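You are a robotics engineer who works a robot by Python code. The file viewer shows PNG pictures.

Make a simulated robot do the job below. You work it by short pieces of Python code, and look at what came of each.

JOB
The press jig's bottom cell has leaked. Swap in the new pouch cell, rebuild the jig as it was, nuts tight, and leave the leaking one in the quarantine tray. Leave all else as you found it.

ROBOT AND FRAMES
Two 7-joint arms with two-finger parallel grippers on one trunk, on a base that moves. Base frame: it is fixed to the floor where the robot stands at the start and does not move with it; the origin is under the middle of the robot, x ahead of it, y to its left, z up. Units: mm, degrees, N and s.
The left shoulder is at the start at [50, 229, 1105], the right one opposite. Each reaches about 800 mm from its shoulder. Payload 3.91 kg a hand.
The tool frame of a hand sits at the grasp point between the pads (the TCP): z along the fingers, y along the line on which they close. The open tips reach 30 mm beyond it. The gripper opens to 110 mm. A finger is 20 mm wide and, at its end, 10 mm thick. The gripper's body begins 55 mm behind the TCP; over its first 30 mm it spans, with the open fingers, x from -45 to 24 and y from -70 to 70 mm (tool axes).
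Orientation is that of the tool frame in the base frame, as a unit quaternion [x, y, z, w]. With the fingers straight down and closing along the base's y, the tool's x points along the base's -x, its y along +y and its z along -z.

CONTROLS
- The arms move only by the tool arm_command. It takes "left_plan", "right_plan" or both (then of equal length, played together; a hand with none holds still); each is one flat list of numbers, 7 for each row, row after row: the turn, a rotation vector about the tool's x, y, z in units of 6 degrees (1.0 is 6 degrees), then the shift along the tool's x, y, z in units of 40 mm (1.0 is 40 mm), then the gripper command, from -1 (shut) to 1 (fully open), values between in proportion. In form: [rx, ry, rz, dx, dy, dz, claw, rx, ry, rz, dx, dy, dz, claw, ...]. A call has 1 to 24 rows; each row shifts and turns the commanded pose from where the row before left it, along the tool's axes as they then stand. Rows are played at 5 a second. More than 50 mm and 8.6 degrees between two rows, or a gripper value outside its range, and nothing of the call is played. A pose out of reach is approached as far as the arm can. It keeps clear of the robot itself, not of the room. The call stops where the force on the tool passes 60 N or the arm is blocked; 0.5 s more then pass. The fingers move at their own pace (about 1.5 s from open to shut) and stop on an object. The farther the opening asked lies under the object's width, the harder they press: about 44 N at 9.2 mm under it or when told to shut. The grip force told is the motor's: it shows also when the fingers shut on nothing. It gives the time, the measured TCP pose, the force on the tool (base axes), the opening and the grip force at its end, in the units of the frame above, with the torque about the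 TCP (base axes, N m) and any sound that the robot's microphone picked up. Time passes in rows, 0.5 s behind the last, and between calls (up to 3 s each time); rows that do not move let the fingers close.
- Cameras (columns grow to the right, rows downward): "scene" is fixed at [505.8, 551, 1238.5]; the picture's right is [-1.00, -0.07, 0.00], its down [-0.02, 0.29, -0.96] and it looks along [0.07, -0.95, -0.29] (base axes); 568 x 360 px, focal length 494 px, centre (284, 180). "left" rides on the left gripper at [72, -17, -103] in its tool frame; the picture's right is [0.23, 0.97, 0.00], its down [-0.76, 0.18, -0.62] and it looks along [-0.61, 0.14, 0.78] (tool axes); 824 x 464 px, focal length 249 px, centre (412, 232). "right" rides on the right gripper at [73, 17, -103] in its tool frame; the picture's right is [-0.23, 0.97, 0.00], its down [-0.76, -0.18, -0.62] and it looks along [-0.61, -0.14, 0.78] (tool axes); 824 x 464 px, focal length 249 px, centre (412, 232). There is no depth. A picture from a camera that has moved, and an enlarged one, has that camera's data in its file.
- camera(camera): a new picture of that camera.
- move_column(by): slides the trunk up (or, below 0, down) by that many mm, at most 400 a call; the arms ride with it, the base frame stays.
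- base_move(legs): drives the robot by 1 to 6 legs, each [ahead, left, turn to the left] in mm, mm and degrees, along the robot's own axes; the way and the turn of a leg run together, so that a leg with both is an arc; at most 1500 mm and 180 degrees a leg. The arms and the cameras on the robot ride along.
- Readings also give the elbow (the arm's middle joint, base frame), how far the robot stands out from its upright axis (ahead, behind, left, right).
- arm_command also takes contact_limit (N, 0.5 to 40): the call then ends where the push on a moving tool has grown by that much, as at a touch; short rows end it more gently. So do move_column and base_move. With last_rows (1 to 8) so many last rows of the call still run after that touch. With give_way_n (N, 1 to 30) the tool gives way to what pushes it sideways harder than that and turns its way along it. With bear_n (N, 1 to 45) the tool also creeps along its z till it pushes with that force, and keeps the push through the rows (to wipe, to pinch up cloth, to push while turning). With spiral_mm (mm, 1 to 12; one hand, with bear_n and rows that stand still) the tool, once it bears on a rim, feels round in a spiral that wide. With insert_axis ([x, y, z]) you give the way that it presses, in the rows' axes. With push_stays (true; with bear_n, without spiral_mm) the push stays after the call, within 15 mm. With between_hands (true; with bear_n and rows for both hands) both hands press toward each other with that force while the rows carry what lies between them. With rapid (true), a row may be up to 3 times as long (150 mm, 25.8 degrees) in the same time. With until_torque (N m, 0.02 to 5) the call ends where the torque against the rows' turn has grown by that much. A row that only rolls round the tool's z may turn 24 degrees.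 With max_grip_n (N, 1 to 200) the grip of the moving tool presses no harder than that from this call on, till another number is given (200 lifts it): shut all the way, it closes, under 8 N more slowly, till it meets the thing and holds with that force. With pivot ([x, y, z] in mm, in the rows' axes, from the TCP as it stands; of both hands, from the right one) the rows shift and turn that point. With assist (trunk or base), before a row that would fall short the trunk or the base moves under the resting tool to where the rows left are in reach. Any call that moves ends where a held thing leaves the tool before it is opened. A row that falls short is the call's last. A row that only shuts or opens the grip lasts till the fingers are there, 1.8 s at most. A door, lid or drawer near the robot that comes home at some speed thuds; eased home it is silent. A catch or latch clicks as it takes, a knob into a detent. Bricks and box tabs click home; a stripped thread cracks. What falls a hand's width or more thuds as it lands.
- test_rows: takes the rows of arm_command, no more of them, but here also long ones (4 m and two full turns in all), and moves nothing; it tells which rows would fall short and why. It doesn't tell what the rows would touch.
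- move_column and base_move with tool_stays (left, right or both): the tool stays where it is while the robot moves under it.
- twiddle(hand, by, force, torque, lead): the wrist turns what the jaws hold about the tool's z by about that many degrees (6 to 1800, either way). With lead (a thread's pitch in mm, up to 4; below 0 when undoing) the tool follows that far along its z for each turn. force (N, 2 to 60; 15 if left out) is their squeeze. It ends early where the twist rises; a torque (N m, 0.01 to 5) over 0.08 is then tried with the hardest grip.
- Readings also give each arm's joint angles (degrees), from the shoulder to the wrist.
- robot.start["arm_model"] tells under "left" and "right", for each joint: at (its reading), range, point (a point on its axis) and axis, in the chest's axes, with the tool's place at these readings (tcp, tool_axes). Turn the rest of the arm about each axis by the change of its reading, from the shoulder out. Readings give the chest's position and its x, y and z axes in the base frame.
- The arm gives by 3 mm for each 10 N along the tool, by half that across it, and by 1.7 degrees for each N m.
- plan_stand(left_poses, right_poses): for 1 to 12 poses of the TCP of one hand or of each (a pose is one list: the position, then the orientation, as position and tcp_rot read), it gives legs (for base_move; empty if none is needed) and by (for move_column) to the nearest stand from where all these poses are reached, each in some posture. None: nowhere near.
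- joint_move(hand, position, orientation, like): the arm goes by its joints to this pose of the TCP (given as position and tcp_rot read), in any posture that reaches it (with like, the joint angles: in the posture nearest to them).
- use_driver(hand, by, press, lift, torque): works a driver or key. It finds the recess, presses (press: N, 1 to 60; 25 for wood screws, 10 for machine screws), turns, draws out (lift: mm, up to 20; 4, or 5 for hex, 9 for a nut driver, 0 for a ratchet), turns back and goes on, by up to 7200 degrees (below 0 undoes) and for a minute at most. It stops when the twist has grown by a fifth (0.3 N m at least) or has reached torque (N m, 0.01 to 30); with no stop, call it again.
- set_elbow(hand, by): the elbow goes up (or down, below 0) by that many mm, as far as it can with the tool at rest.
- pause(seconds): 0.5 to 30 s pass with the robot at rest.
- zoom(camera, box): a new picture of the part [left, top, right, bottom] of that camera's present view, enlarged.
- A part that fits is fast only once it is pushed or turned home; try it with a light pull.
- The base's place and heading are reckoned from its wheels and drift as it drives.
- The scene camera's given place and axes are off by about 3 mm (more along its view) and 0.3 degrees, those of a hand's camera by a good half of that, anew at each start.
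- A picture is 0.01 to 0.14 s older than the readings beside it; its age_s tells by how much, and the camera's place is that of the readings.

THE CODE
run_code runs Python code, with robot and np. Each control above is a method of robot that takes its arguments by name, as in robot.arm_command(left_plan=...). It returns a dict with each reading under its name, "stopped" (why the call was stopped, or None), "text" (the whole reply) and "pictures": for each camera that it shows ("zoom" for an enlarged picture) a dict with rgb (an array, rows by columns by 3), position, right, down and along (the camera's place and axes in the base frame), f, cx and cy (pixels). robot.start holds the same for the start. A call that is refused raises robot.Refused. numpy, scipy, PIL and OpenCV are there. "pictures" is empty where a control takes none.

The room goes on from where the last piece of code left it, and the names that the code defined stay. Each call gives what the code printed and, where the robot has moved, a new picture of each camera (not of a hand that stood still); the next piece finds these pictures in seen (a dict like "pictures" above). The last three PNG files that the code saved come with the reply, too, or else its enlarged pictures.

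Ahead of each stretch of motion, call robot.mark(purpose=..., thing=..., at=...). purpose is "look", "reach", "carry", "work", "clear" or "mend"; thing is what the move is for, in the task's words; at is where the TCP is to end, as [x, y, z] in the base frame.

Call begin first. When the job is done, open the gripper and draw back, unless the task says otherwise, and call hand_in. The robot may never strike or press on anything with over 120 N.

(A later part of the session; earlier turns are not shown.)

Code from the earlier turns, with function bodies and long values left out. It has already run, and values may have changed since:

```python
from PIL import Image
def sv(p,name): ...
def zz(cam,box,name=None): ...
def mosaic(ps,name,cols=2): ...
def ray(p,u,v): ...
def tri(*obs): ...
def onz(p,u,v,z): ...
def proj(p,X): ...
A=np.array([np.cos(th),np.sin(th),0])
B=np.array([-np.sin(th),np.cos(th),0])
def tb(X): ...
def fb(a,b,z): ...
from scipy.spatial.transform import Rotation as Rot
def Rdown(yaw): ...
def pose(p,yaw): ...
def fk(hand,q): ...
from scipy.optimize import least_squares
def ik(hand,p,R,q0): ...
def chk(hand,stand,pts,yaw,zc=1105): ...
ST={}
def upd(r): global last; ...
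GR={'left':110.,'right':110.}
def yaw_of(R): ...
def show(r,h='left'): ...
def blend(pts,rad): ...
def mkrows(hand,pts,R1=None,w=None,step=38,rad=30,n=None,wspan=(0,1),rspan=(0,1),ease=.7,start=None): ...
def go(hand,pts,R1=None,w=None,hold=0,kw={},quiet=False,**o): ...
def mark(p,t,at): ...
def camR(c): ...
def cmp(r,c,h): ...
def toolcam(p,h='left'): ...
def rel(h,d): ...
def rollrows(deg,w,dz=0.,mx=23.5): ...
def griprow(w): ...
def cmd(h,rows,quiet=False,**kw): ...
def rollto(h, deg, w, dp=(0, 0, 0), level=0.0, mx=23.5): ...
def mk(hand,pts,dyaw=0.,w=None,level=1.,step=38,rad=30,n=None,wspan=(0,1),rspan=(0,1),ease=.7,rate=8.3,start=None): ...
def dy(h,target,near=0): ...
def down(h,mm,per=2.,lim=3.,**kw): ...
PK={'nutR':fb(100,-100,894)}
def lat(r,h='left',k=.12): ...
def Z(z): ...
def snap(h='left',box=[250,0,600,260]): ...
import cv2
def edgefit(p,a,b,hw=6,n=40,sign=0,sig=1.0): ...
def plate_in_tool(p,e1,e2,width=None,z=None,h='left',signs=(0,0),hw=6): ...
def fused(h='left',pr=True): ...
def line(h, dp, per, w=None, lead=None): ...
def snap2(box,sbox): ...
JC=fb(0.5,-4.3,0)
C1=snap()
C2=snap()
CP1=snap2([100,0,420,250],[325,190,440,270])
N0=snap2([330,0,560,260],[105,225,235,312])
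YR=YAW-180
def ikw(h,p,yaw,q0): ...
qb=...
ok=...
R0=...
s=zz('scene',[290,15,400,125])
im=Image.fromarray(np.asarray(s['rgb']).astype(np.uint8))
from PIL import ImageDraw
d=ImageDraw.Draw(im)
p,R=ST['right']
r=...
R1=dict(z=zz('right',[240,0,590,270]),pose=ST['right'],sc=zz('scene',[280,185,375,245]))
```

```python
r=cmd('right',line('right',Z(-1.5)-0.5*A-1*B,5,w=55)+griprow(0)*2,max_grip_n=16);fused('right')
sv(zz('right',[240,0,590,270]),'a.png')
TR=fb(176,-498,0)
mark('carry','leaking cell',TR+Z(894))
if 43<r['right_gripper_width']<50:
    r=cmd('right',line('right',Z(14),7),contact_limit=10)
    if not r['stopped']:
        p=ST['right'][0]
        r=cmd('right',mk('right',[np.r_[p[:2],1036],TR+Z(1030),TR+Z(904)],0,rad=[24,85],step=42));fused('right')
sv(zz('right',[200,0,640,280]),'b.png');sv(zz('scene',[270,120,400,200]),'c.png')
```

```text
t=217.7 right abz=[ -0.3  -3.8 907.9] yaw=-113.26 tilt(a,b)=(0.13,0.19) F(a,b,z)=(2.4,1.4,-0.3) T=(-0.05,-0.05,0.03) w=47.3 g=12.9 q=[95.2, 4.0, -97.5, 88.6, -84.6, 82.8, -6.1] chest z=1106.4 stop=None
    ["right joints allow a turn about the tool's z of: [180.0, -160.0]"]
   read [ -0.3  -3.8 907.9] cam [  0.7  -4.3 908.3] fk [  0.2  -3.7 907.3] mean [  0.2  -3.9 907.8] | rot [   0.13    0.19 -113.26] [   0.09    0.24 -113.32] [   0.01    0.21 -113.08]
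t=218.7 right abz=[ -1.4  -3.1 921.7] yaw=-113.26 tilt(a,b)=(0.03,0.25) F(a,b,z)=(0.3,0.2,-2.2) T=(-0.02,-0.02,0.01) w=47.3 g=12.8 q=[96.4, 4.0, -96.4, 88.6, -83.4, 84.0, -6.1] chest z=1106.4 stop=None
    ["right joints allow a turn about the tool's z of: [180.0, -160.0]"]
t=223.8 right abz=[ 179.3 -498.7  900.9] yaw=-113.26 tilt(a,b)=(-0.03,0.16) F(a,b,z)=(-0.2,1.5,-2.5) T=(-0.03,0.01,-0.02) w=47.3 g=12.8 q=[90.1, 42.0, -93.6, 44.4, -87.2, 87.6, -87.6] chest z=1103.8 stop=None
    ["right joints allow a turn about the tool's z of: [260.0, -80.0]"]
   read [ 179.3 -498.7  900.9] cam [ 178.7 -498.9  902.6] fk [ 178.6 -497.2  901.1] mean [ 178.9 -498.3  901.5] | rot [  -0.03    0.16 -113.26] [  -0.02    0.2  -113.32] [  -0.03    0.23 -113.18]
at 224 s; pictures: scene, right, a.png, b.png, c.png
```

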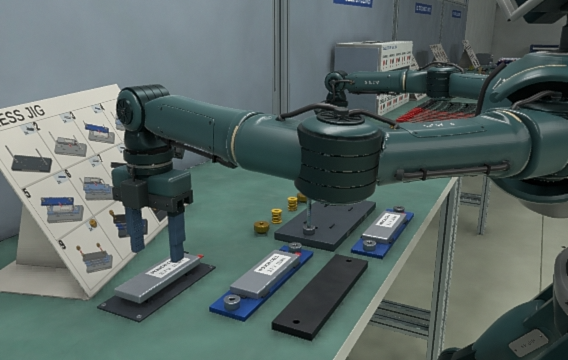

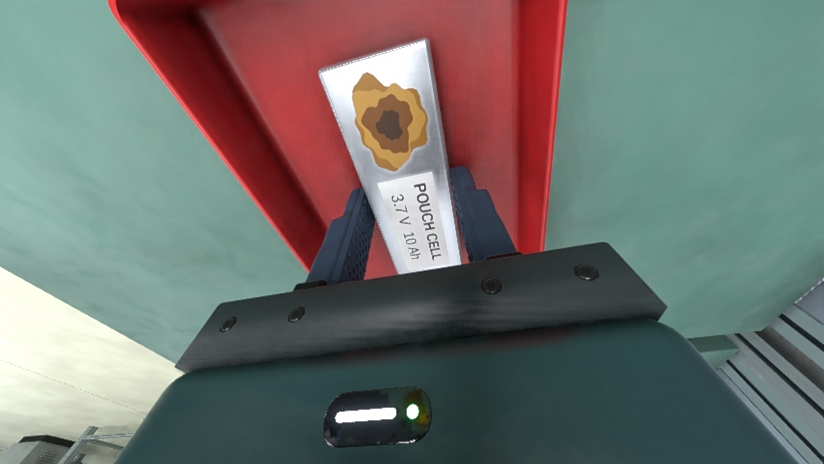

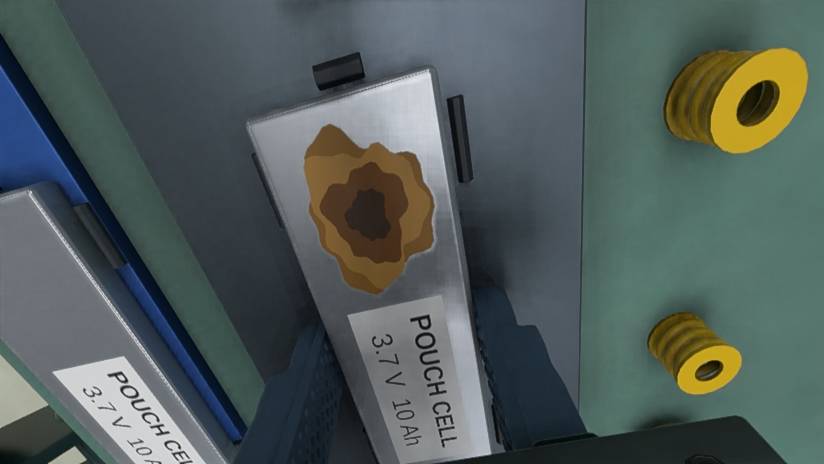

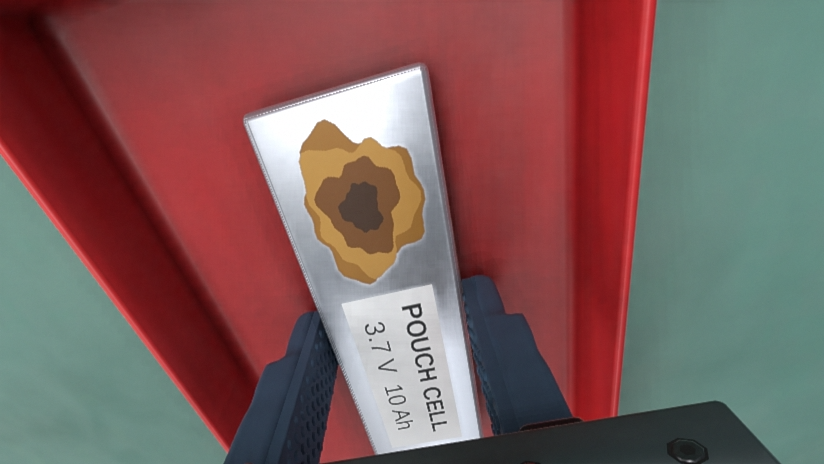

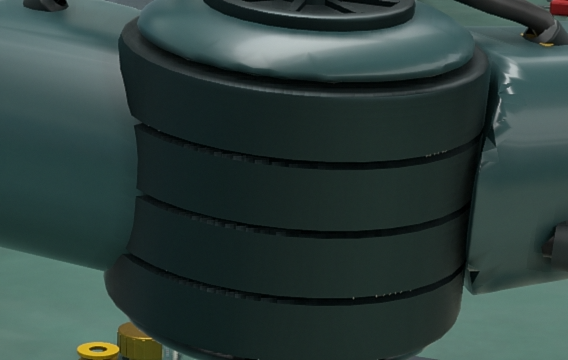

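```python
r=down('right',16,lim=3.5)
if r['stopped']:
    p=ST['right'][0]
    mark('clear','leaking cell',fb(110,-498,1040))
    r=cmd('right',griprow(66),quiet=True)
    r=cmd('right',mk('right',[np.r_[p[:2],1000],fb(110,-498,1040)],0,rad=[40],step=36))
sv(zz('right',[200,0,640,280]),'a.png')
tc=toolcam(N0['c'])
for z in (56,58,60):
    Q=np.array([onz(tc,u,v,z) for u,v in ((372,46),(527,93),(313,423),(411,439))]);Lb=np.array([onz(tc,u,v,z) for u,v in ((387,117),(482,143),(350,324),(421,338))])
    print(z,Q.tolist(),Q.mean(0),'label',Lb.tolist())
```

```text
t=225.6 right abz=[ 178.8 -497.   895.4] yaw=-113.26 tilt(a,b)=(0.03,0.25) F(a,b,z)=(0.3,-0.6,0.1) T=(-0.01,0.03,-0.01) w=47.3 g=12.6 q=[89.5, 41.8, -93.6, 44.0, -87.2, 87.0, -87.8] chest z=1103.7 stop=stopped in row 6 (right hand): the force on the tool changed by as much as was asked; the commanded pose now lies on the row's line, as far along as the tool got
    ["right joints allow a turn about the tool's z of: [260.0, -80.0]", "stopped in row 6 (right hand): the force on the tool changed by as much as was asked; the commanded pose now lies on the row's line, as far along as the tool got"]
t=227.9 right abz=[ 109.8 -499.9 1040.8] yaw=-113.10 tilt(a,b)=(0.38,-0.26) F(a,b,z)=(-0.3,0.3,-0.1) T=(0.03,-0.02,0.01) w=65.6 g=0.0 q=[105.2, 55.2, -90.5, 67.2, -86.9, 104.0, -77.7] chest z=1103.8 stop=None
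    ["right joints allow a turn about the tool's z of: [250.0, -90.0]"]
56 [[73.6, -22.6, 56.0], [73.6, 23.4, 56.0], [-65.2, -21.6, 56.0], [-64.4, 25.4, 56.0]] [ 4.4   1.15 56.  ] label [[58.6, -14.9, 56.0], [58.8, 15.1, 56.0], [-11.1, -13.7, 56.0], [-10.8, 15.2, 56.0]]
58 [[73.6, -22.7, 58.0], [73.6, 24.0, 58.0], [-66.9, -21.7, 58.0], [-66.1, 25.9, 58.0]] [ 3.55  1.38 58.  ] label [[58.4, -14.9, 58.0], [58.6, 15.5, 58.0], [-12.2, -13.7, 58.0], [-11.8, 15.6, 58.0]]
60 [[73.6, -22.8, 60.0], [73.6, 24.5, 60.0], [-68.6, -21.7, 60.0], [-67.8, 26.5, 60.0]] [ 2.7   1.62 60.  ] label [[58.3, -14.8, 60.0], [58.4, 16.0, 60.0], [-13.2, -13.6, 60.0], [-12.8, 16.1, 60.0]]
at 228 s; pictures: scene, right, a.png
```

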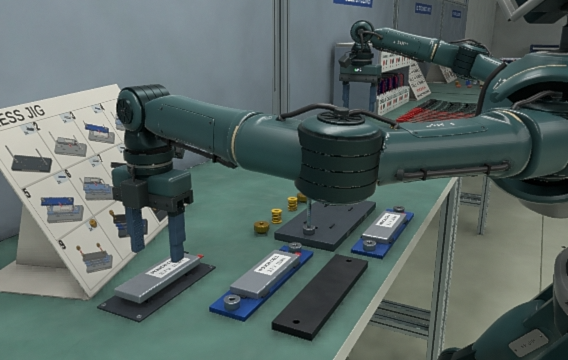

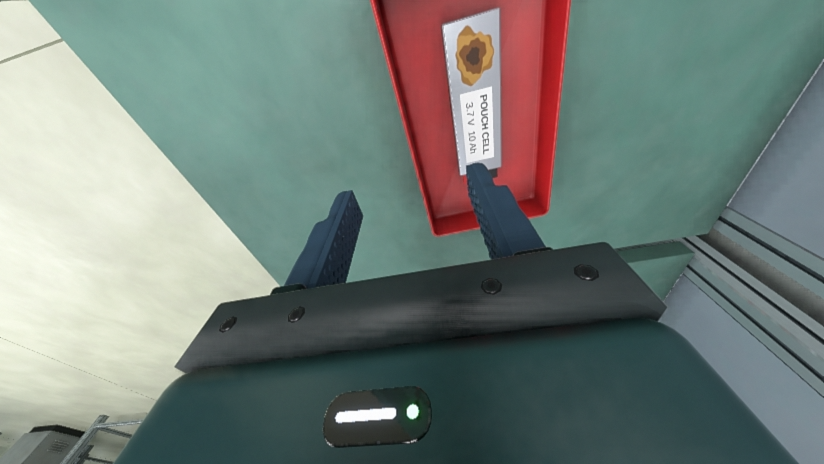

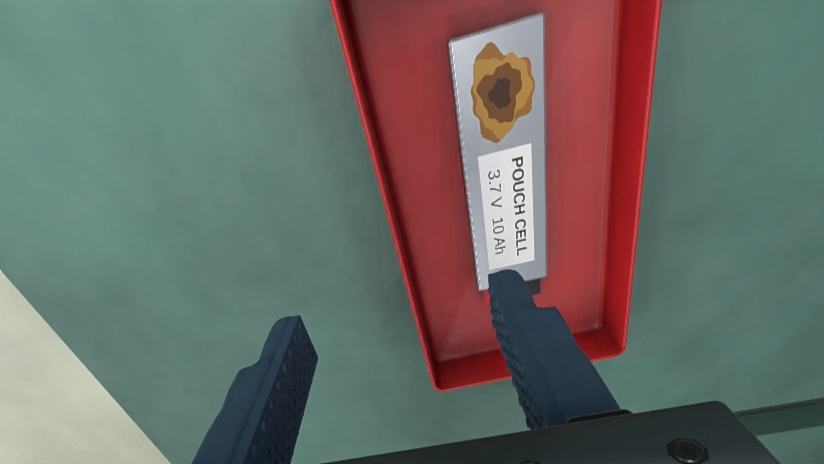

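```python
fused()
tg=rel('left',[3.0,0.1,37.5])
mark('reach','new pouch cell',tg)
r=cmd('left',mk('left',[rel('left',[3,0.1,20]),tg],dy('left',66.75),58,rad=8,step=16,level=.5)+griprow(0)*2,max_grip_n=16);fused()
N1=snap2([330,0,560,260],[105,225,235,312])
sv(N1['c'],'a.png');sv(N1['sc'],'b.png')
```

```text
read [132.7 358.1 944. ] cam [133.7 357.3 944.3] fk [133.3 358.8 944.7] mean [133.3 358.1 944.3] | rot [ 0.1  -0.06 66.74] [-0.02 -0.1  66.6 ] [ 0.01 -0.09 66.73]
t=230.4 left abz=[133.1 355.1 907.6] yaw=66.74 tilt(a,b)=(0.10,-0.06) F(a,b,z)=(-0.2,-0.2,0.0) T=(-0.01,-0.01,0.01) w=47.4 g=13.2 q=[87.2, 54.7, -86.5, 67.4, -92.0, 90.6, -77.6] chest z=1103.8 stop=None
    ["left joints allow a turn about the tool's z of: [90.0, -250.0]"]
   read [133.1 355.1 907.6] cam [133.7 354.  908.5] fk [132.6 356.3 907.4] mean [133.1 355.2 907.8] | rot [ 0.1  -0.06 66.74] [-0.02 -0.02 66.66] [-0.1   0.07 66.65]
at 230 s; pictures: scene, left, a.png, b.png
```

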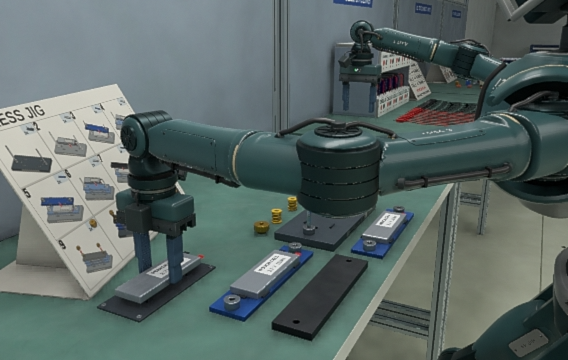

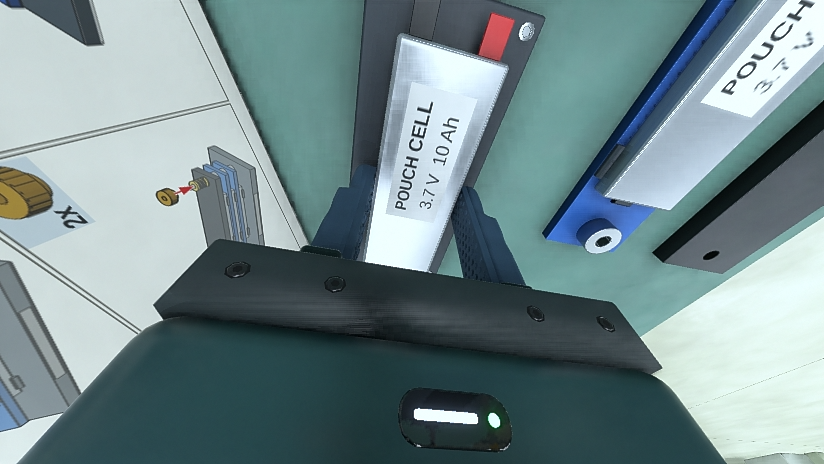

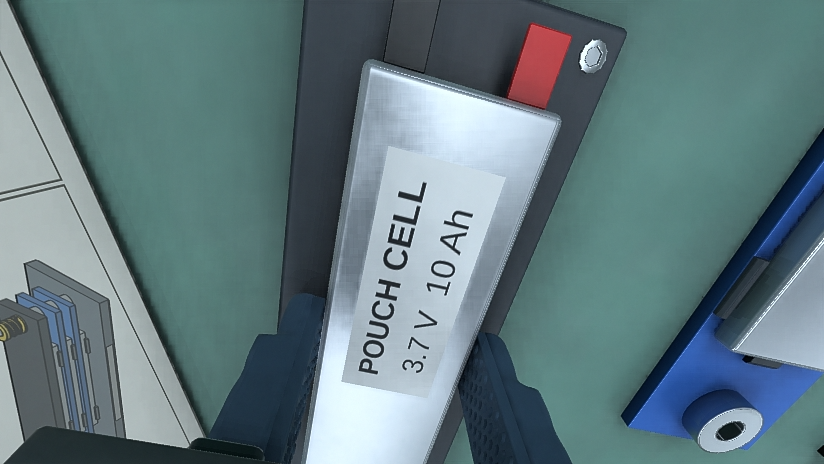

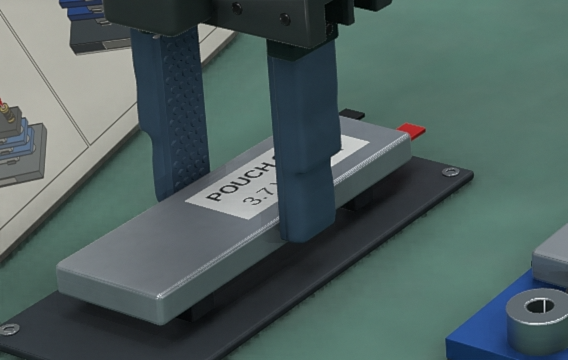

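```python
tc=toolcam(N1['c'])
for z in (20,21,22): print(z,[onz(tc,u,v,z).tolist() for u,v in ((387,146),(505,177),(342,381),(428,398),(365,59),(561,115))])
p=ST['left'][0]
mark('carry','new pouch cell',JC+Z(908))
r=cmd('left',mk('left',[np.r_[p[:2],1034],JC+Z(1034),JC+Z(921)],dy('left',66.75),rad=[80,20],step=40,level=.5));fused()
N2=snap2([330,0,560,130],[280,185,375,245])
sv(N2['c'],'a.png');sv(N2['sc'],'b.png');sv(N2['z'],'c.png')
```

```text
20 [[55.9, -14.2, 20.0], [56.1, 15.9, 20.0], [-13.7, -13.5, 20.0], [-14.0, 16.5, 20.0], [70.7, -22.5, 20.0], [71.1, 23.6, 20.0]]
21 [[55.8, -14.2, 21.0], [56.0, 16.2, 21.0], [-14.4, -13.5, 21.0], [-14.7, 16.8, 21.0], [70.7, -22.5, 21.0], [71.1, 23.9, 21.0]]
22 [[55.7, -14.1, 22.0], [55.9, 16.5, 22.0], [-15.1, -13.5, 22.0], [-15.4, 17.1, 22.0], [70.7, -22.6, 22.0], [71.1, 24.2, 22.0]]
t=234.8 left abz=[  1.2  -5.8 919.2] yaw=66.74 tilt(a,b)=(0.00,0.00) F(a,b,z)=(-0.6,-0.3,-3.1) T=(0.02,0.01,0.01) w=47.3 g=12.7 q=[91.4, 27.4, -89.9, 105.9, -88.5, 90.4, -11.6] chest z=1099.7 stop=None
    ["left joints allow a turn about the tool's z of: [160.0, -180.0]"]
   read [  1.2  -5.8 919.2] cam [  2.   -5.9 920. ] fk [  1.2  -3.3 919. ] mean [  1.5  -5.  919.4] | rot [ 0.    0.   66.74] [-0.03 -0.1  66.63] [-0.12  0.02 66.79]
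at 235 s; pictures: scene, left, a.png, b.png, c.png
```

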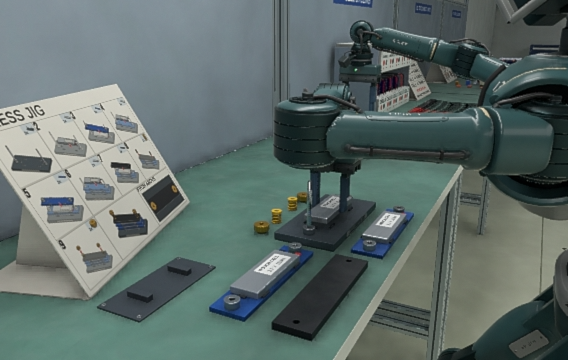

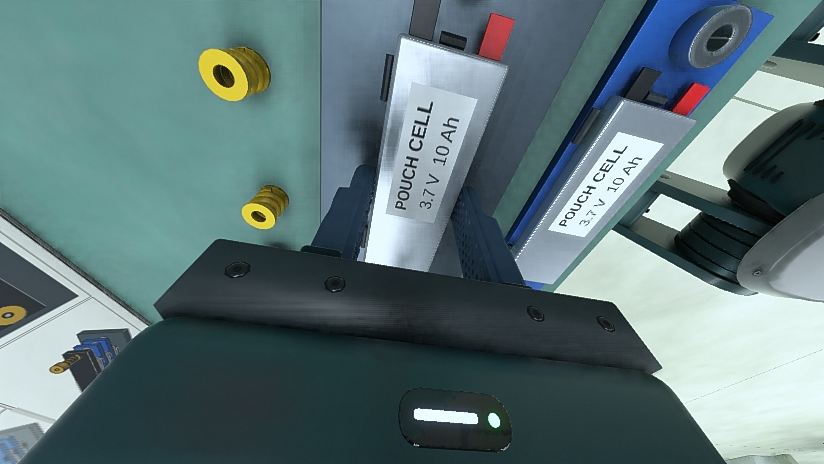

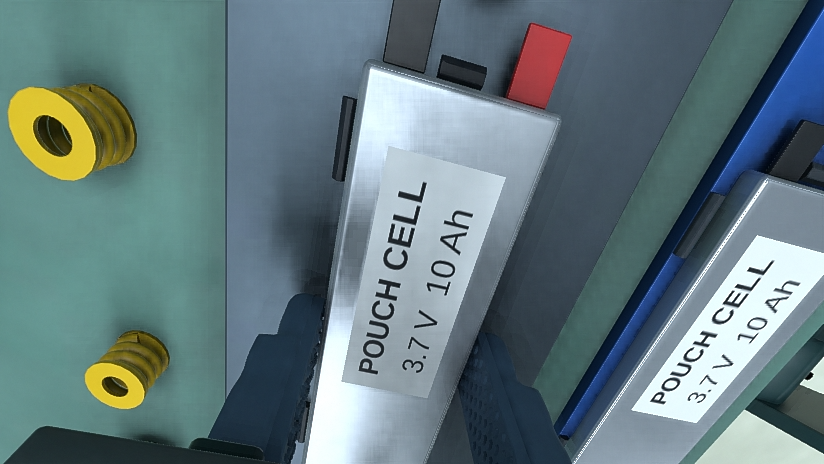

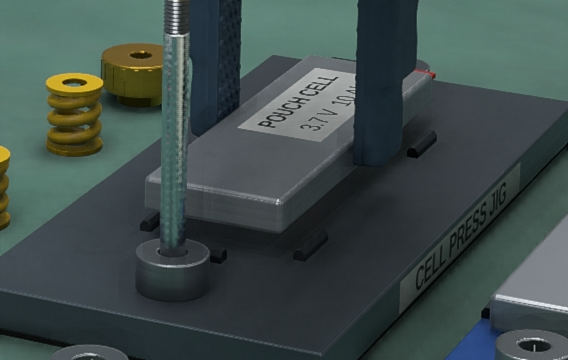

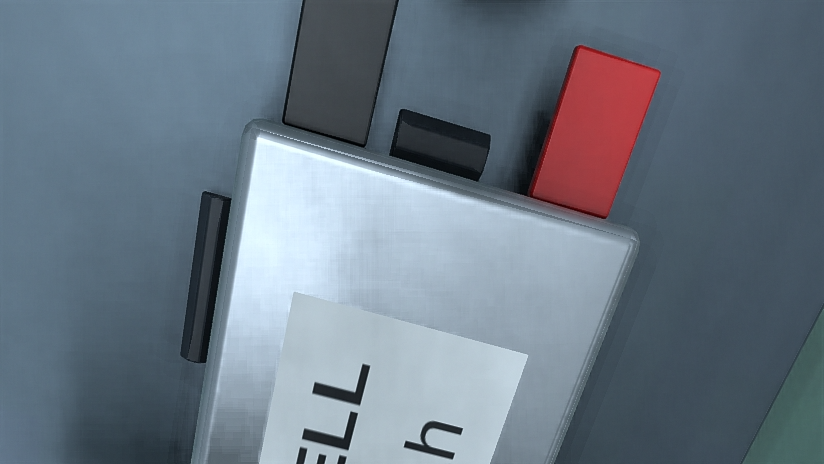

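```python
tc=toolcam(C1['z']);a1=np.array([onz(tc,u,v,20.3) for u,v in ((451,47),(506,62),(445,77),(499,92),(333,97),(322,194))]);print(a1)
tc=toolcam(N2['z']);a2=np.array([onz(tc,u,v,42.9) for u,v in ((400,108),(491,134),(390,155),(478,181),(202,191),(181,356))]);print(a2,(a2-a1).mean(0))
tc=toolcam(N2['z']);print('cell end',onz(tc,282,123,23),onz(tc,607,218,23),'side',onz(tc,231,200,23),onz(tc,600,340,23))
tc=toolcam(C1['z']);print('ref cell end',onz(tc,382,64,11.5),onz(tc,558,115,11.5),'side',onz(tc,352,101,11.5),onz(tc,568,163,11.5))
```

```text
[[ 76.9  -4.9  20.3]
 [ 77.2   7.5  20.3]
 [ 71.7  -4.6  20.3]
 [ 71.9   8.   20.3]
 [ 62.4 -28.3  20.3]
 [ 41.8 -27.9  20.3]]
[[ 76.   -4.5  42.9]
 [ 76.2   7.7  42.9]
 [ 71.1  -4.4  42.9]
 [ 71.1   7.8  42.9]
 [ 61.7 -27.7  42.9]
 [ 41.3 -27.5  42.9]] [-0.75  0.27 22.6 ]
cell end [ 71.2 -18.7  23. ] [71.3 20.4 23. ] side [ 63.  -22.9  23. ] [59.4 25.2 23. ]
ref cell end [ 70.8 -18.6  11.5] [71.  20.1 11.5] side [ 63.3 -23.5  11.5] [63.2 26.5 11.5]
at 235 s; pictures: none, as the robot has not moved
```

```python
rows=[0,0,0,-1.0/40,0.5/40,2/40,-1]+[0,0,0,0,0,2/40,-1]*8
r=cmd('left',rows,contact_limit=3.5);fused()
N3=snap2([330,0,560,130],[280,185,375,245])
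sv(N3['c'],'a.png');mosaic([N3['sc'],R1['sc']],'b.png');sv(N3['z'],'c.png')
```

```text
t=236.9 left abz=[  0.2  -3.3 909.5] yaw=66.74 tilt(a,b)=(0.00,0.00) F(a,b,z)=(0.3,-0.1,-2.5) T=(0.00,-0.03,-0.02) w=47.3 g=12.7 q=[90.4, 27.6, -90.5, 106.3, -89.7, 89.6, -11.6] chest z=1099.6 stop=stopped in row 8 (left hand): the force on the tool changed by as much as was asked; the commanded pose now lies on the row's line, as far along as the tool got
    ["left joints allow a turn about the tool's z of: [160.0, -180.0]", "stopped in row 8 (left hand): the force on the tool changed by as much as was asked; the commanded pose now lies on the row's line, as far along as the tool got"]
   read [  0.2  -3.3 909.5] cam [  0.2  -4.6 911.8] fk [ -0.1  -2.6 909.3] mean [  0.1  -3.5 910.2] | rot [ 0.    0.   66.74] [-0.04 -0.05 66.68] [-0.05 -0.   66.6 ]
at 237 s; pictures: scene, left, a.png, b.png, c.png
```

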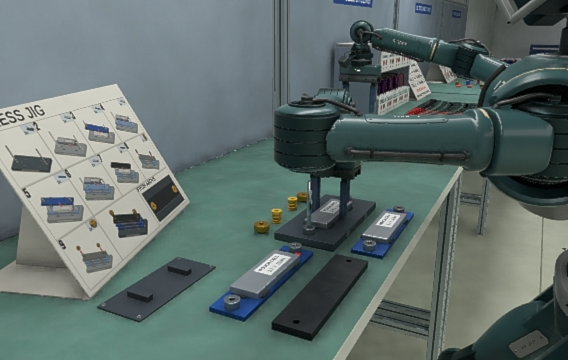

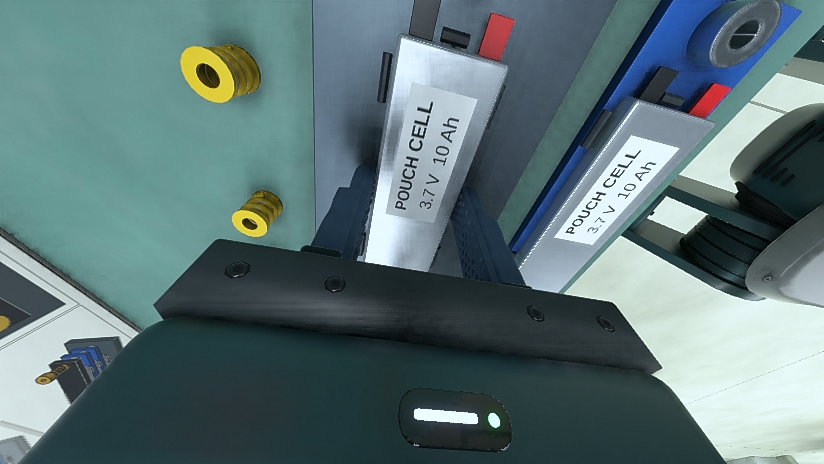

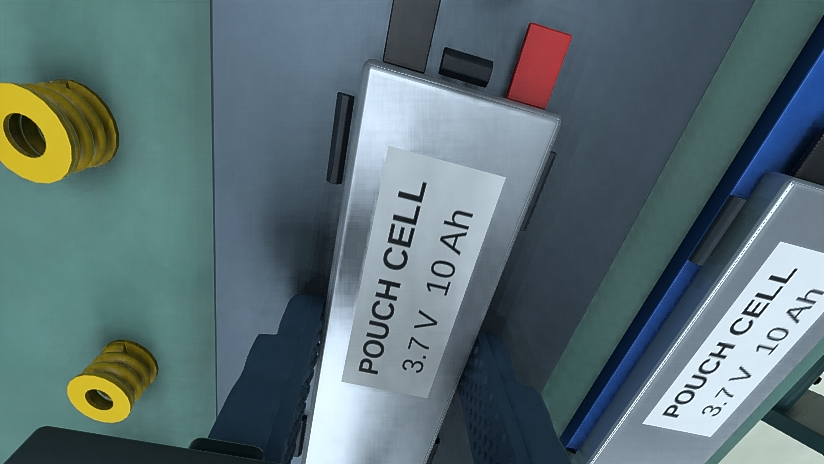

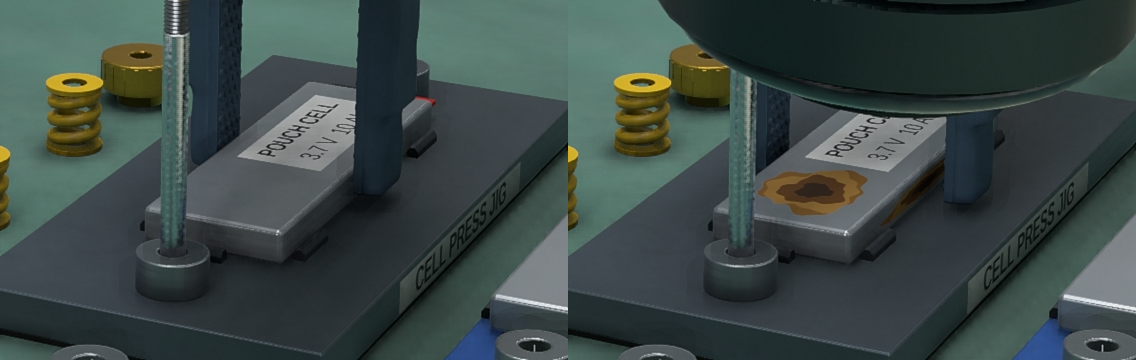

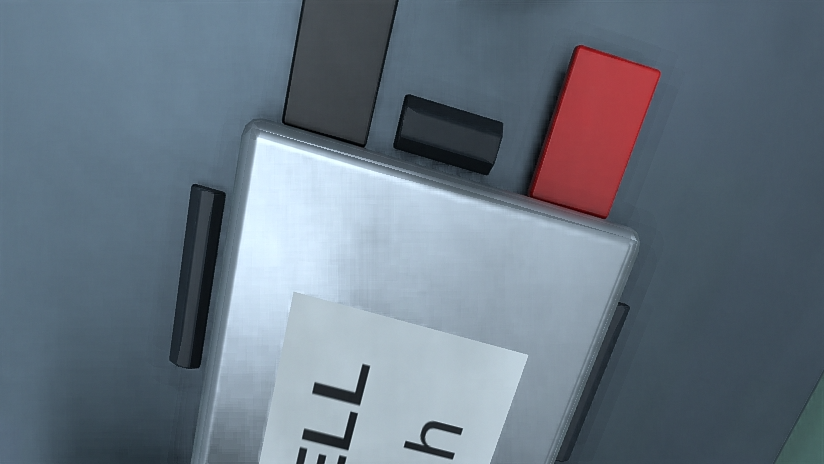

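```python
p=ST['left'][0]
mark('clear','new pouch cell',p+Z(30))
r=cmd('left',griprow(62),quiet=True,max_grip_n=200)
N4=snap2([330,0,560,130],[280,185,375,245])
tg=PK['b1'][0]
mark('reach','lower blue plate with its cell',tg)
r=cmd('left',mk('left',[np.r_[p[:2],945],np.r_[tg[:2],945],tg+Z(0.3)],dy('left',66.75),72,rad=[22,28],step=26,wspan=(.15,.5)));fused()
CQ=snap2([100,0,420,250],[325,190,440,270])
mosaic([CQ['c'],CP1['c']],'a.png');mosaic([CQ['sc'],CP1['sc'],N4['sc'],zz('scene',[280,185,375,245])],'b.png')
```

```text
t=239.9 left abz=[-114.6   -3.1  890.8] yaw=66.59 tilt(a,b)=(0.00,0.00) F(a,b,z)=(-0.2,-0.5,-0.1) T=(0.02,0.03,0.00) w=71.7 g=0.1 q=[88.0, 29.0, -92.2, 129.2, -93.4, 88.6, 10.0] chest z=1099.7 stop=None
    ["left joints allow a turn about the tool's z of: [180.0, -160.0]"]
   read [-114.6   -3.1  890.8] cam [-115.8   -6.2  891.5] fk [-115.6   -3.3  890.9] mean [-115.3   -4.2  891.1] | rot [ 0.    0.   66.59] [ 0.1   0.01 66.51] [ 0.03 -0.05 66.62]
at 240 s; pictures: scene, left, a.png, b.png
```

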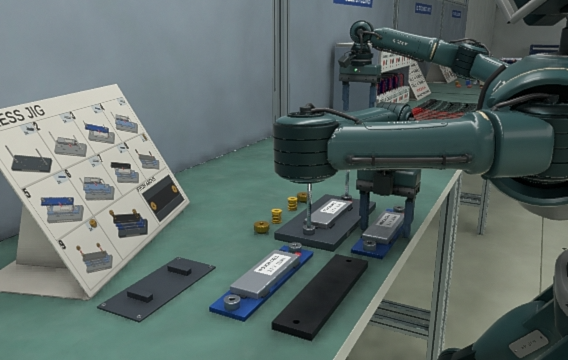

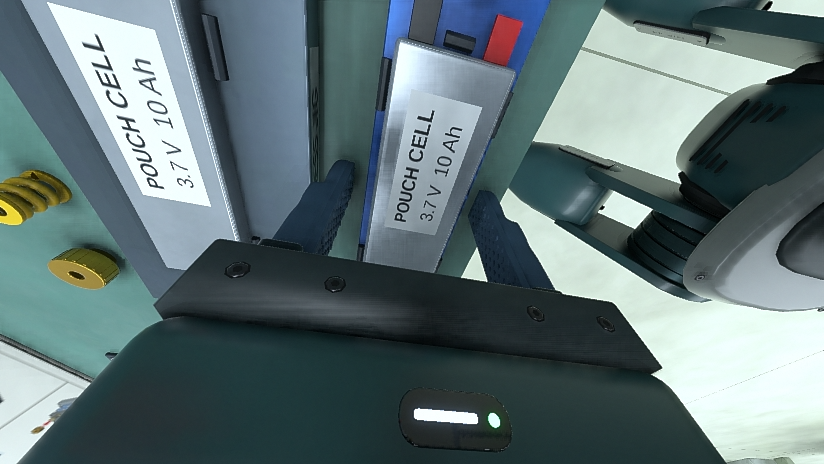

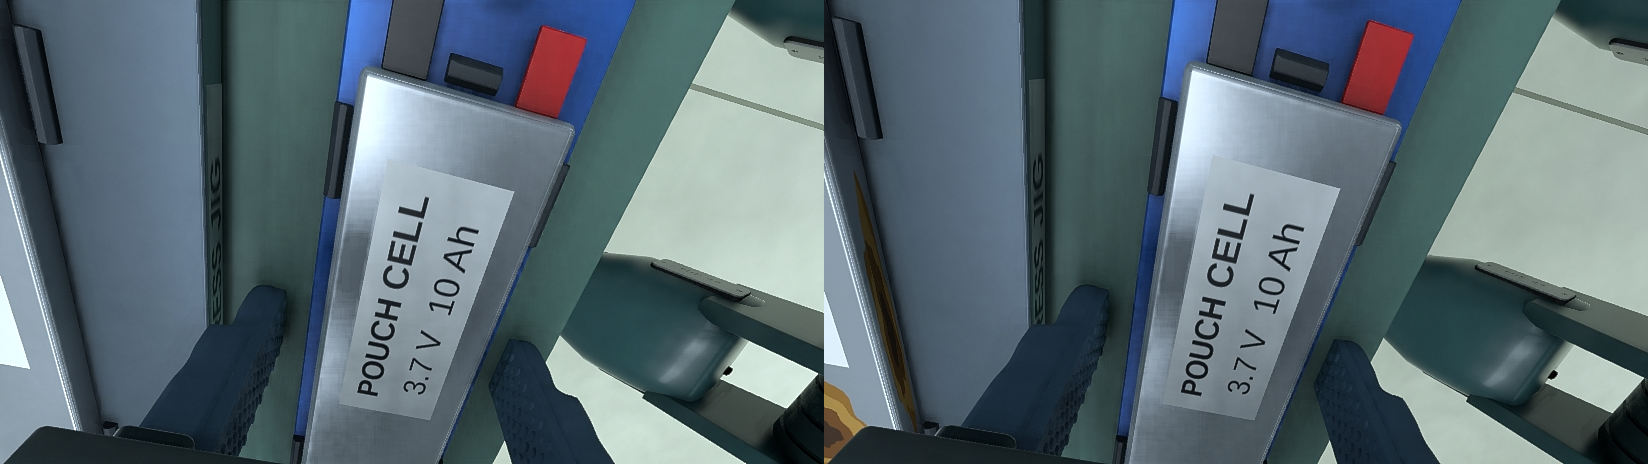

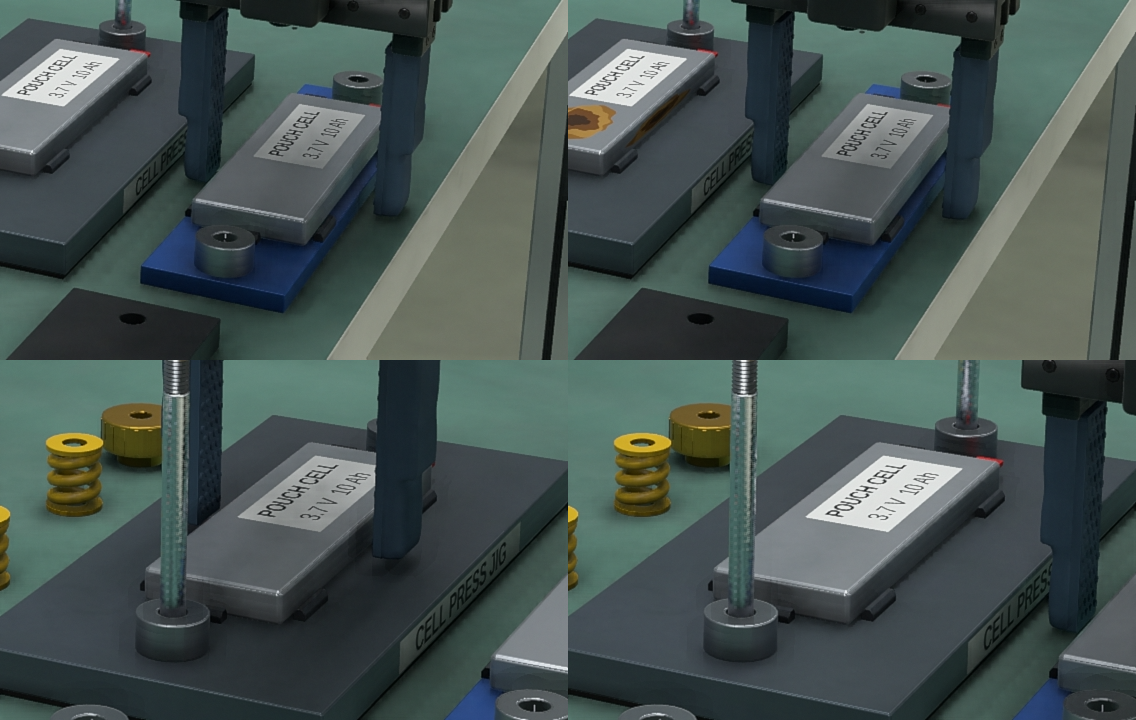

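```python
def gray(p):
    g=cv2.cvtColor(np.asarray(p['rgb']).astype(np.uint8),cv2.COLOR_RGB2GRAY).astype(np.float32)
    g=cv2.GaussianBlur(g,(0,0),1.0);return g-cv2.GaussianBlur(g,(0,0),6)
def track(ref,cur,pts,hw=14,sr=22,guess=None):
    g0,g1=gray(ref),gray(cur);out=[];pad=hw+sr+60
    g0=cv2.copyMakeBorder(g0,pad,pad,pad,pad,cv2.BORDER_CONSTANT);g1=cv2.copyMakeBorder(g1,pad,pad,pad,pad,cv2.BORDER_CONSTANT)
    for i,(u,v) in enumerate(pts):
        gu,gv=(0,0) if guess is None else np.round(guess[i]).astype(int)
        U,V=int(round(u))+pad,int(round(v))+pad
        T=g0[V-hw:V+hw+1,U-hw:U+hw+1];Sx=g1[V+gv-hw-sr:V+gv+hw+sr+1,U+gu-hw-sr:U+gu+hw+sr+1]
        M=cv2.matchTemplate(Sx,T,cv2.TM_CCOEFF_NORMED);j,k=np.unravel_index(M.argmax(),M.shape)
        f=lambda a,b,c:0.5*(a-c)/(a-2*b+c)
        dx=f(*M[j,k-1:k+2]) if 0<k<M.shape[1]-1 else 0;dyy=f(*M[j-1:j+2,k]) if 0<j<M.shape[0]-1 else 0
        out.append((u+gu+k-sr+dx,v+gv+j-sr+dyy,M.max()))
    return np.array(out)
def inhand(ref,cur,P,tilt=False):
    # motion of a thing in the tool frame between two like zooms; P: (u,v,z_tool) in ref
    P=np.array(P,float);tc=toolcam(ref);X=[]
    for u,v,z in P:
        o,d=ray(tc,u,v);X.append(o+d*(z-o[2])/d[2])
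    X=np.array(X);T=track(ref,cur,P[:,:2]);k=T[:,2]>.6;tc1=toolcam(cur)
    def f(x):
        R=Rot.from_rotvec(np.radians(x[3:6]));Y=R.apply(X-[0,0,20])+[0,0,20]+x[:3]
        return np.r_[(np.array([proj(tc1,y) for y in Y])-T[:,:2])[k].ravel(),x[3:5]*(1 if tilt else 100)]
    s=least_squares(f,np.zeros(6),loss='soft_l1',f_scale=.5)
    print('  thing in tool: d=',s.x[:3],'rot',s.x[3:],'n',k.sum(),'rms',np.sqrt(np.mean(f(s.x)**2)).round(2));return s.x
CELLP=[(517,189,10),(431,422,10),(418,205,10),(405,250,10),(392,310,10),(372,385,10),(465,240,10),(450,290,10),(432,350,10),(416,388,10),(547,21,15.5),(591,33,15.5),(452,50,19.5),(505,63,19.5),(335,99,19.5),(325,193,19.5)]
x=inhand(C1['z'],CQ['c'],CELLP);x=inhand(C1['z'],CQ['c'],CELLP,True);inhand(C1['z'],CP1['c'],CELLP,True);
```

```text
thing in tool: d= [-0.82  0.41  2.05] rot [-0.    0.   -0.16] n 16 rms 0.23
  thing in tool: d= [-0.82  0.46  2.16] rot [-0.2   0.15 -0.2 ] n 16 rms 0.21
  thing in tool: d= [0.   0.27 1.12] rot [-0.15 -0.02 -0.07] n 16 rms 0.21
at 240 s; pictures: none, as the robot has not moved
```

```python
r=cmd('left',[0,0,-0.15/6,-0.8/40,0.4/40,1.6/40,65/55-1]+griprow(0));fused()
CG=zz('left',[250,0,600,260]);xin=inhand(C1['z'],CG,CELLP)
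def hover_target(refpose,xin,dz=0):
    p,R=refpose;return p-R.apply(xin[:3])+Z(dz)
if r['left_gripper_width']>55 and r['left_grip_force']>35:
    tg=hover_target((fb(0.3,-4.3,1019.5),C2['pose'][1]),xin)
    p=ST['left'][0]
    mark('carry','lower blue plate with its cell',JC+Z(917))
    r=cmd('left',mk('left',[np.r_[p[:2],1030],tg+Z(8),tg],dy('left',66.78),rad=[55,7],step=28));fused()
    CH=snap();CH['scL']=zz('scene',[265,140,360,200]);CH['scR']=zz('scene',[300,125,395,185])
    mosaic([CH['z'],C2['z']],'a.png');mosaic([CH['scL'],CH['scR'],C2['scL'],C2['scR']],'b.png')
    xin=inhand(C1['z'],CH['z'],CELLP,True)
```

```text
t=241.0 left abz=[-116.3   -4.5  889.2] yaw=67.00 tilt(a,b)=(0.10,-0.06) F(a,b,z)=(0.2,-0.4,3.0) T=(0.01,0.04,0.01) w=57.3 g=43.6 q=[89.6, 29.0, -93.0, 129.4, -92.4, 87.7, 10.5] chest z=1095.5 stop=None
    ["left joints allow a turn about the tool's z of: [180.0, -160.0]"]
   read [-116.3   -4.5  889.2] cam [-115.9   -3.5  889.5] fk [-116.5   -4.3  890. ] mean [-116.2   -4.1  889.6] | rot [ 0.1  -0.06 67.  ] [ 0.05 -0.1  66.84] [ 0.1  -0.06 66.94]
  thing in tool: d= [-0.68 -0.05  0.95] rot [-0.    0.    0.05] n 16 rms 0.22
t=243.9 left abz=[   2.2   -6.3 1020.4] yaw=66.90 tilt(a,b)=(-0.22,0.29) F(a,b,z)=(-0.6,-0.3,-3.5) T=(-0.00,0.01,0.00) w=57.3 g=44.3 q=[99.1, 25.7, -81.5, 102.1, -79.1, 100.7, -11.9] chest z=1103.7 stop=None
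    ["left joints allow a turn about the tool's z of: [160.0, -190.0]"]
   read [   2.2   -6.3 1020.4] cam [   2.    -6.6 1020. ] fk [   2.2   -5.  1019.5] mean [   2.1   -6.  1020. ] | rot [-0.22  0.29 66.9 ] [-0.11  0.4  66.86] [-0.2   0.35 66.99]
  thing in tool: d= [-0.69 -0.01  1.1 ] rot [-0.17  0.11  0.04] n 16 rms 0.14
at 244 s; pictures: scene, left, a.png, b.png
```

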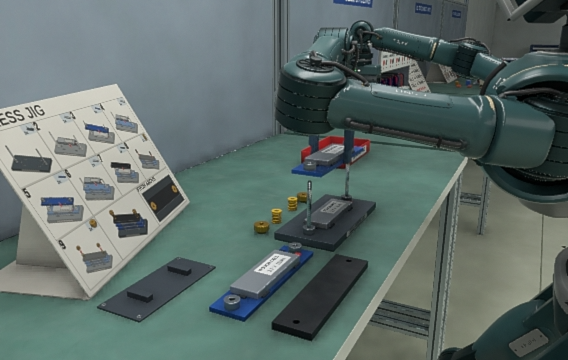

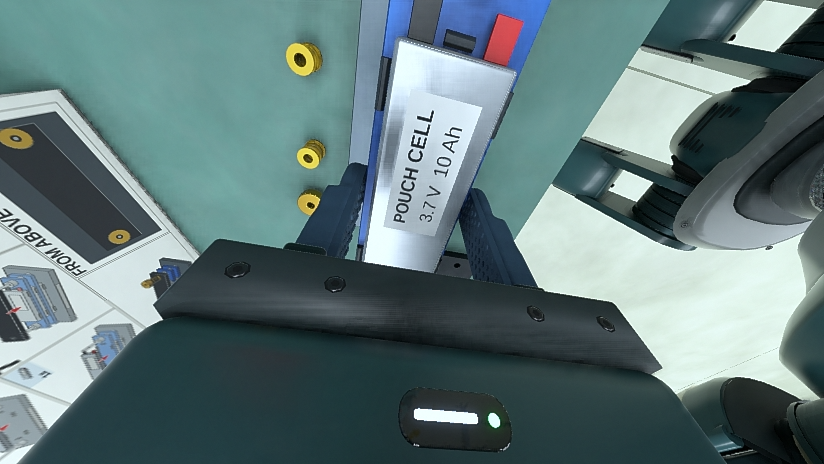

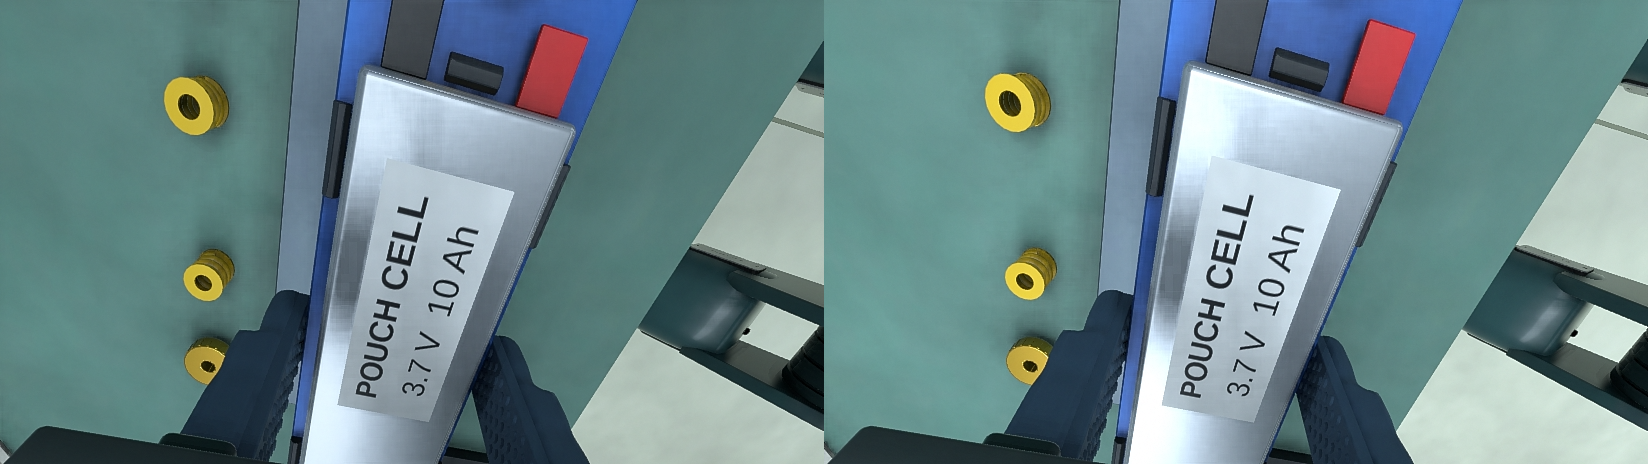

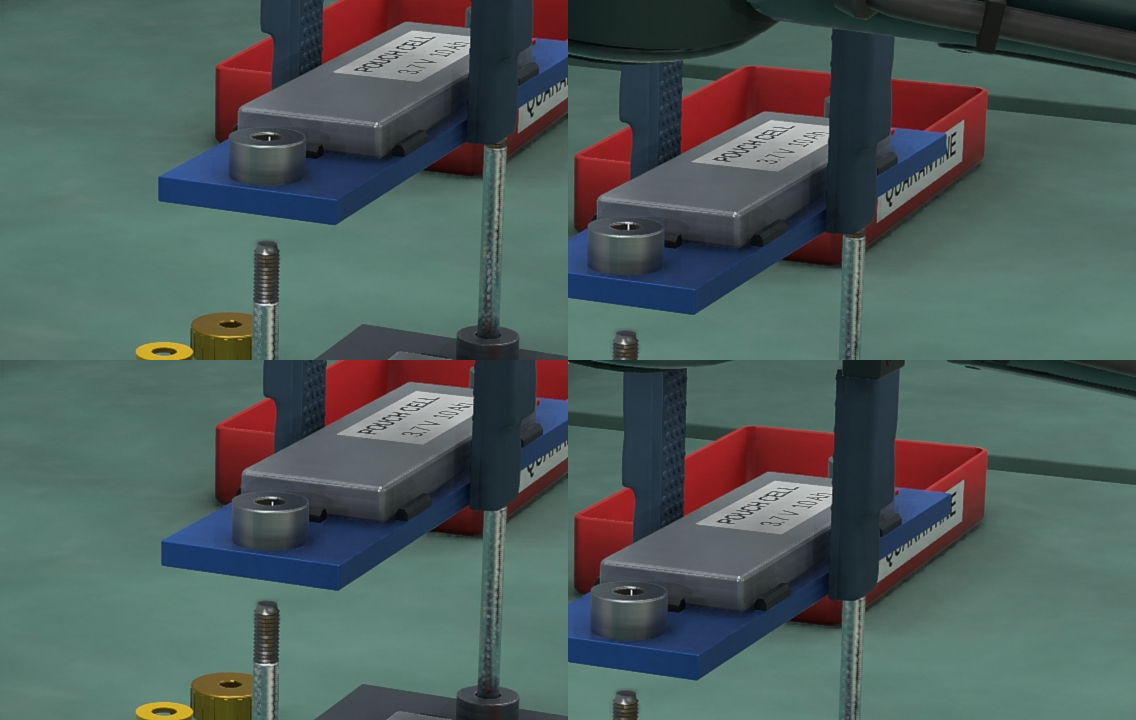

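```python
def worldcam(p,pose,h='left'):
    t=toolcam(p,h);P,R=pose
    return dict(position=P+R.apply(t['position']),right=R.apply(t['right']),down=R.apply(t['down']),along=R.apply(t['along']),f=p['f'],cx=p['cx'],cy=p['cy'])
pa,pb=fb(201,432,859),fb(326,32,859);pe=(pb-pa)/np.linalg.norm(pb-pa);ph=np.cross(pe,[0,0,1]);ph*=np.sign(ph@A)
pn=np.cross(pe,ph*np.sin(np.radians(32))+Z(np.cos(np.radians(32))))
def onposter(c,u,v):
    o,d=ray(c,u,v);return o+d*((pa-o)@pn)/(d@pn)
def handdelta(ref,cur,WP,SP,xin,pr=True):
    # WP: (key,u,v,z|'poster') fixed things in ref hand pictures; SP: (key,u,v,z) points of the held plate in ref scene zooms
    P0_,R0_=ref['pose'];obs=[];sob=[]
    for key,u,v,z in WP:
        c=worldcam(ref[key],ref['pose']);X=onposter(c,u,v) if z=='poster' else onz(c,u,v,z)
        T=track(ref[key],cur[key],[(u,v)],hw=9 if key=='full' else 16,sr=10 if key=='full' else 16)[0]
        if T[2]>.6: obs.append((key,X,T[:2]-np.array([u,v])+proj(c,X)))
    for key,u,v,z in SP:
        X=onz(ref[key],u,v,z);T=track(ref[key],cur[key],[(u,v)],hw=9,sr=18)[0]
        t=R0_.inv().apply(X-P0_);t2=Rot.from_rotvec(np.radians(xin[3:6])).apply(t-[0,0,20])+[0,0,20]+xin[:3]
        if T[2]>.6: sob.append((key,t,t2,T[:2]-np.array([u,v])+proj(ref[key],X)))
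    dR=np.degrees((cur['pose'][1]*R0_.inv()).as_rotvec());dP=cur['pose'][0]-P0_
    def ps(x): return P0_+x[:3],Rot.from_rotvec(np.radians(x[3:]))*R0_
    def f(x):
        P,R=ps(x);e=[(x[:3]-dP)/0.8,(x[3:]-dR)/0.1]
        for key,X,uv in obs: e.append((proj(worldcam(cur[key],(P,R)),X)-uv)/(.25 if key=='full' else .3))
        for key,t,t2,uv in sob: e.append((proj(cur[key],P+R.apply(t2))-uv)/.6)
        return np.concatenate(e)
    s=least_squares(f,np.r_[dP,dR],loss='soft_l1');P,R=ps(s.x)
    Rp=R*Rot.from_rotvec(np.radians(xin[3:6]));cen=P+R.apply(np.array([0,0,20])+xin[:3])
    out=[]
    for sx in (-100,100):
        d=cen+Rp.apply([sx,0,10])-(P0_+R0_.apply([sx,0,30]));out.append([d@A,d@B,d[2]])
    out=np.array(out)
    if pr: print('  n',len(obs),len(sob),'rms',np.sqrt(np.mean(f(s.x)**2)).round(2),'hand d(a,b,z)',np.array([s.x[:3]@A,s.x[:3]@B,s.x[2]]),'rot',np.array([s.x[3:]@A,s.x[3:]@B,s.x[5]]),'\n  left hole',out[0],'right hole',out[1])
    return (P,R),out,Rp
WPh=[('z',186,102,884.5),('z',201,281,884.5),('z',206,367,876.5),('full',17,138,'poster'),('full',118,237,'poster'),('full',60,91,'poster'),('full',100,268,'poster'),('full',60,255,'poster'),('full',45,295,'poster'),('full',110,350,'poster'),('full',45,370,'poster'),('full',456,267,870.5)]
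SPc=[('scL',162,183,997.5),('scL',340,205,997.5),('scL',340,229,989.5),('scL',162,205,989.5),('scL',269,141,1009.5),('scL',380,130,1009.5),('scL',390,55,1009.5),('scR',383,132,997.5),('scR',190,143,1009.5)]
est,holes,Rp=handdelta(C2,CH,WPh,SPc,xin)
```

```text
n 12 9 rms 1.53 hand d(a,b,z) [ 1.82 -2.23  1.21] rot [0.45 0.36 0.12] 
  left hole [ 1.47 -1.32  0.7 ] right hole [ 1.75 -1.32 -0.47]
at 244 s; pictures: none, as the robot has not moved
```

```python
def feed(est,shift,depth,per=2.5,dyaw=0.,h='left',nlead=2,R_hold=None):
    # first rows take out the sideways offset and lean (about the point 30 mm down the tool), the rest go straight down
    p0,R0=est;Rh=R0 if R_hold is None else R_hold
    corr=np.cross(Rh.apply([0,0,1]),[0,0,-1]);R1=Rot.from_euler('z',dyaw,degrees=True)*Rot.from_rotvec(corr)*R0
    sh=np.array(shift)+R0.apply([0,0,30])-R1.apply([0,0,30])
    n=int(np.ceil(depth/per));rows=[];pp,Rp_=p0,R0;rv=(R0.inv()*R1).as_rotvec()
    for k in range(1,n+1):
        u=min(1,k/nlead);p=p0+sh*u-Z(depth*k/n);R=R0*Rot.from_rotvec(rv*u)
        rows+=list(np.degrees((Rp_.inv()*R).as_rotvec())/6)+list(Rp_.inv().apply(p-pp)/40)+[GR[h]/55-1];pp,Rp_=p,R
    return rows
m=holes.mean(0);shift=(0.45-m[0])*A-m[1]*B;dyw=np.degrees((holes[0,0]-holes[1,0])/200)
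print(shift,dyw)
r=cmd('left',feed(est,shift,24,per=2.5,dyaw=dyw),contact_limit=3);fused()
mosaic([zz('scene',[265,140,360,200]),zz('scene',[300,135,395,195])],'b.png');q_=zz('left',[250,0,600,260]);inhand(C1['z'],q_,CELLP,True);
```

```text
[-0.56  1.67  0.  ] -0.07882187223247251
t=246.2 left abz=[  -0.6   -3.8 1003.2] yaw=66.90 tilt(a,b)=(0.03,-0.16) F(a,b,z)=(0.3,0.4,-4.9) T=(0.01,0.01,0.01) w=57.3 g=43.8 q=[97.6, 26.9, -82.9, 104.0, -80.8, 98.4, -11.7] chest z=1105.7 stop=stopped in row 9 (left hand): the force on the tool changed by as much as was asked; the commanded pose now lies on the row's line, as far along as the tool got
    ["left joints allow a turn about the tool's z of: [160.0, -220.0]", "stopped in row 9 (left hand): the force on the tool changed by as much as was asked; the commanded pose now lies on the row's line, as far along as the tool got"]
   read [  -0.6   -3.8 1003.2] cam [   1.2   -4.1 1004. ] fk [   1.    -2.9 1003.3] mean [   0.5   -3.6 1003.5] | rot [ 0.03 -0.16 66.9 ] [ 0.06 -0.09 66.93] [ 0.02 -0.1  66.99]
  thing in tool: d= [-0.69 -0.03  1.08] rot [-0.11  0.11  0.05] n 16 rms 0.14
at 246 s; pictures: scene, left, b.png
```

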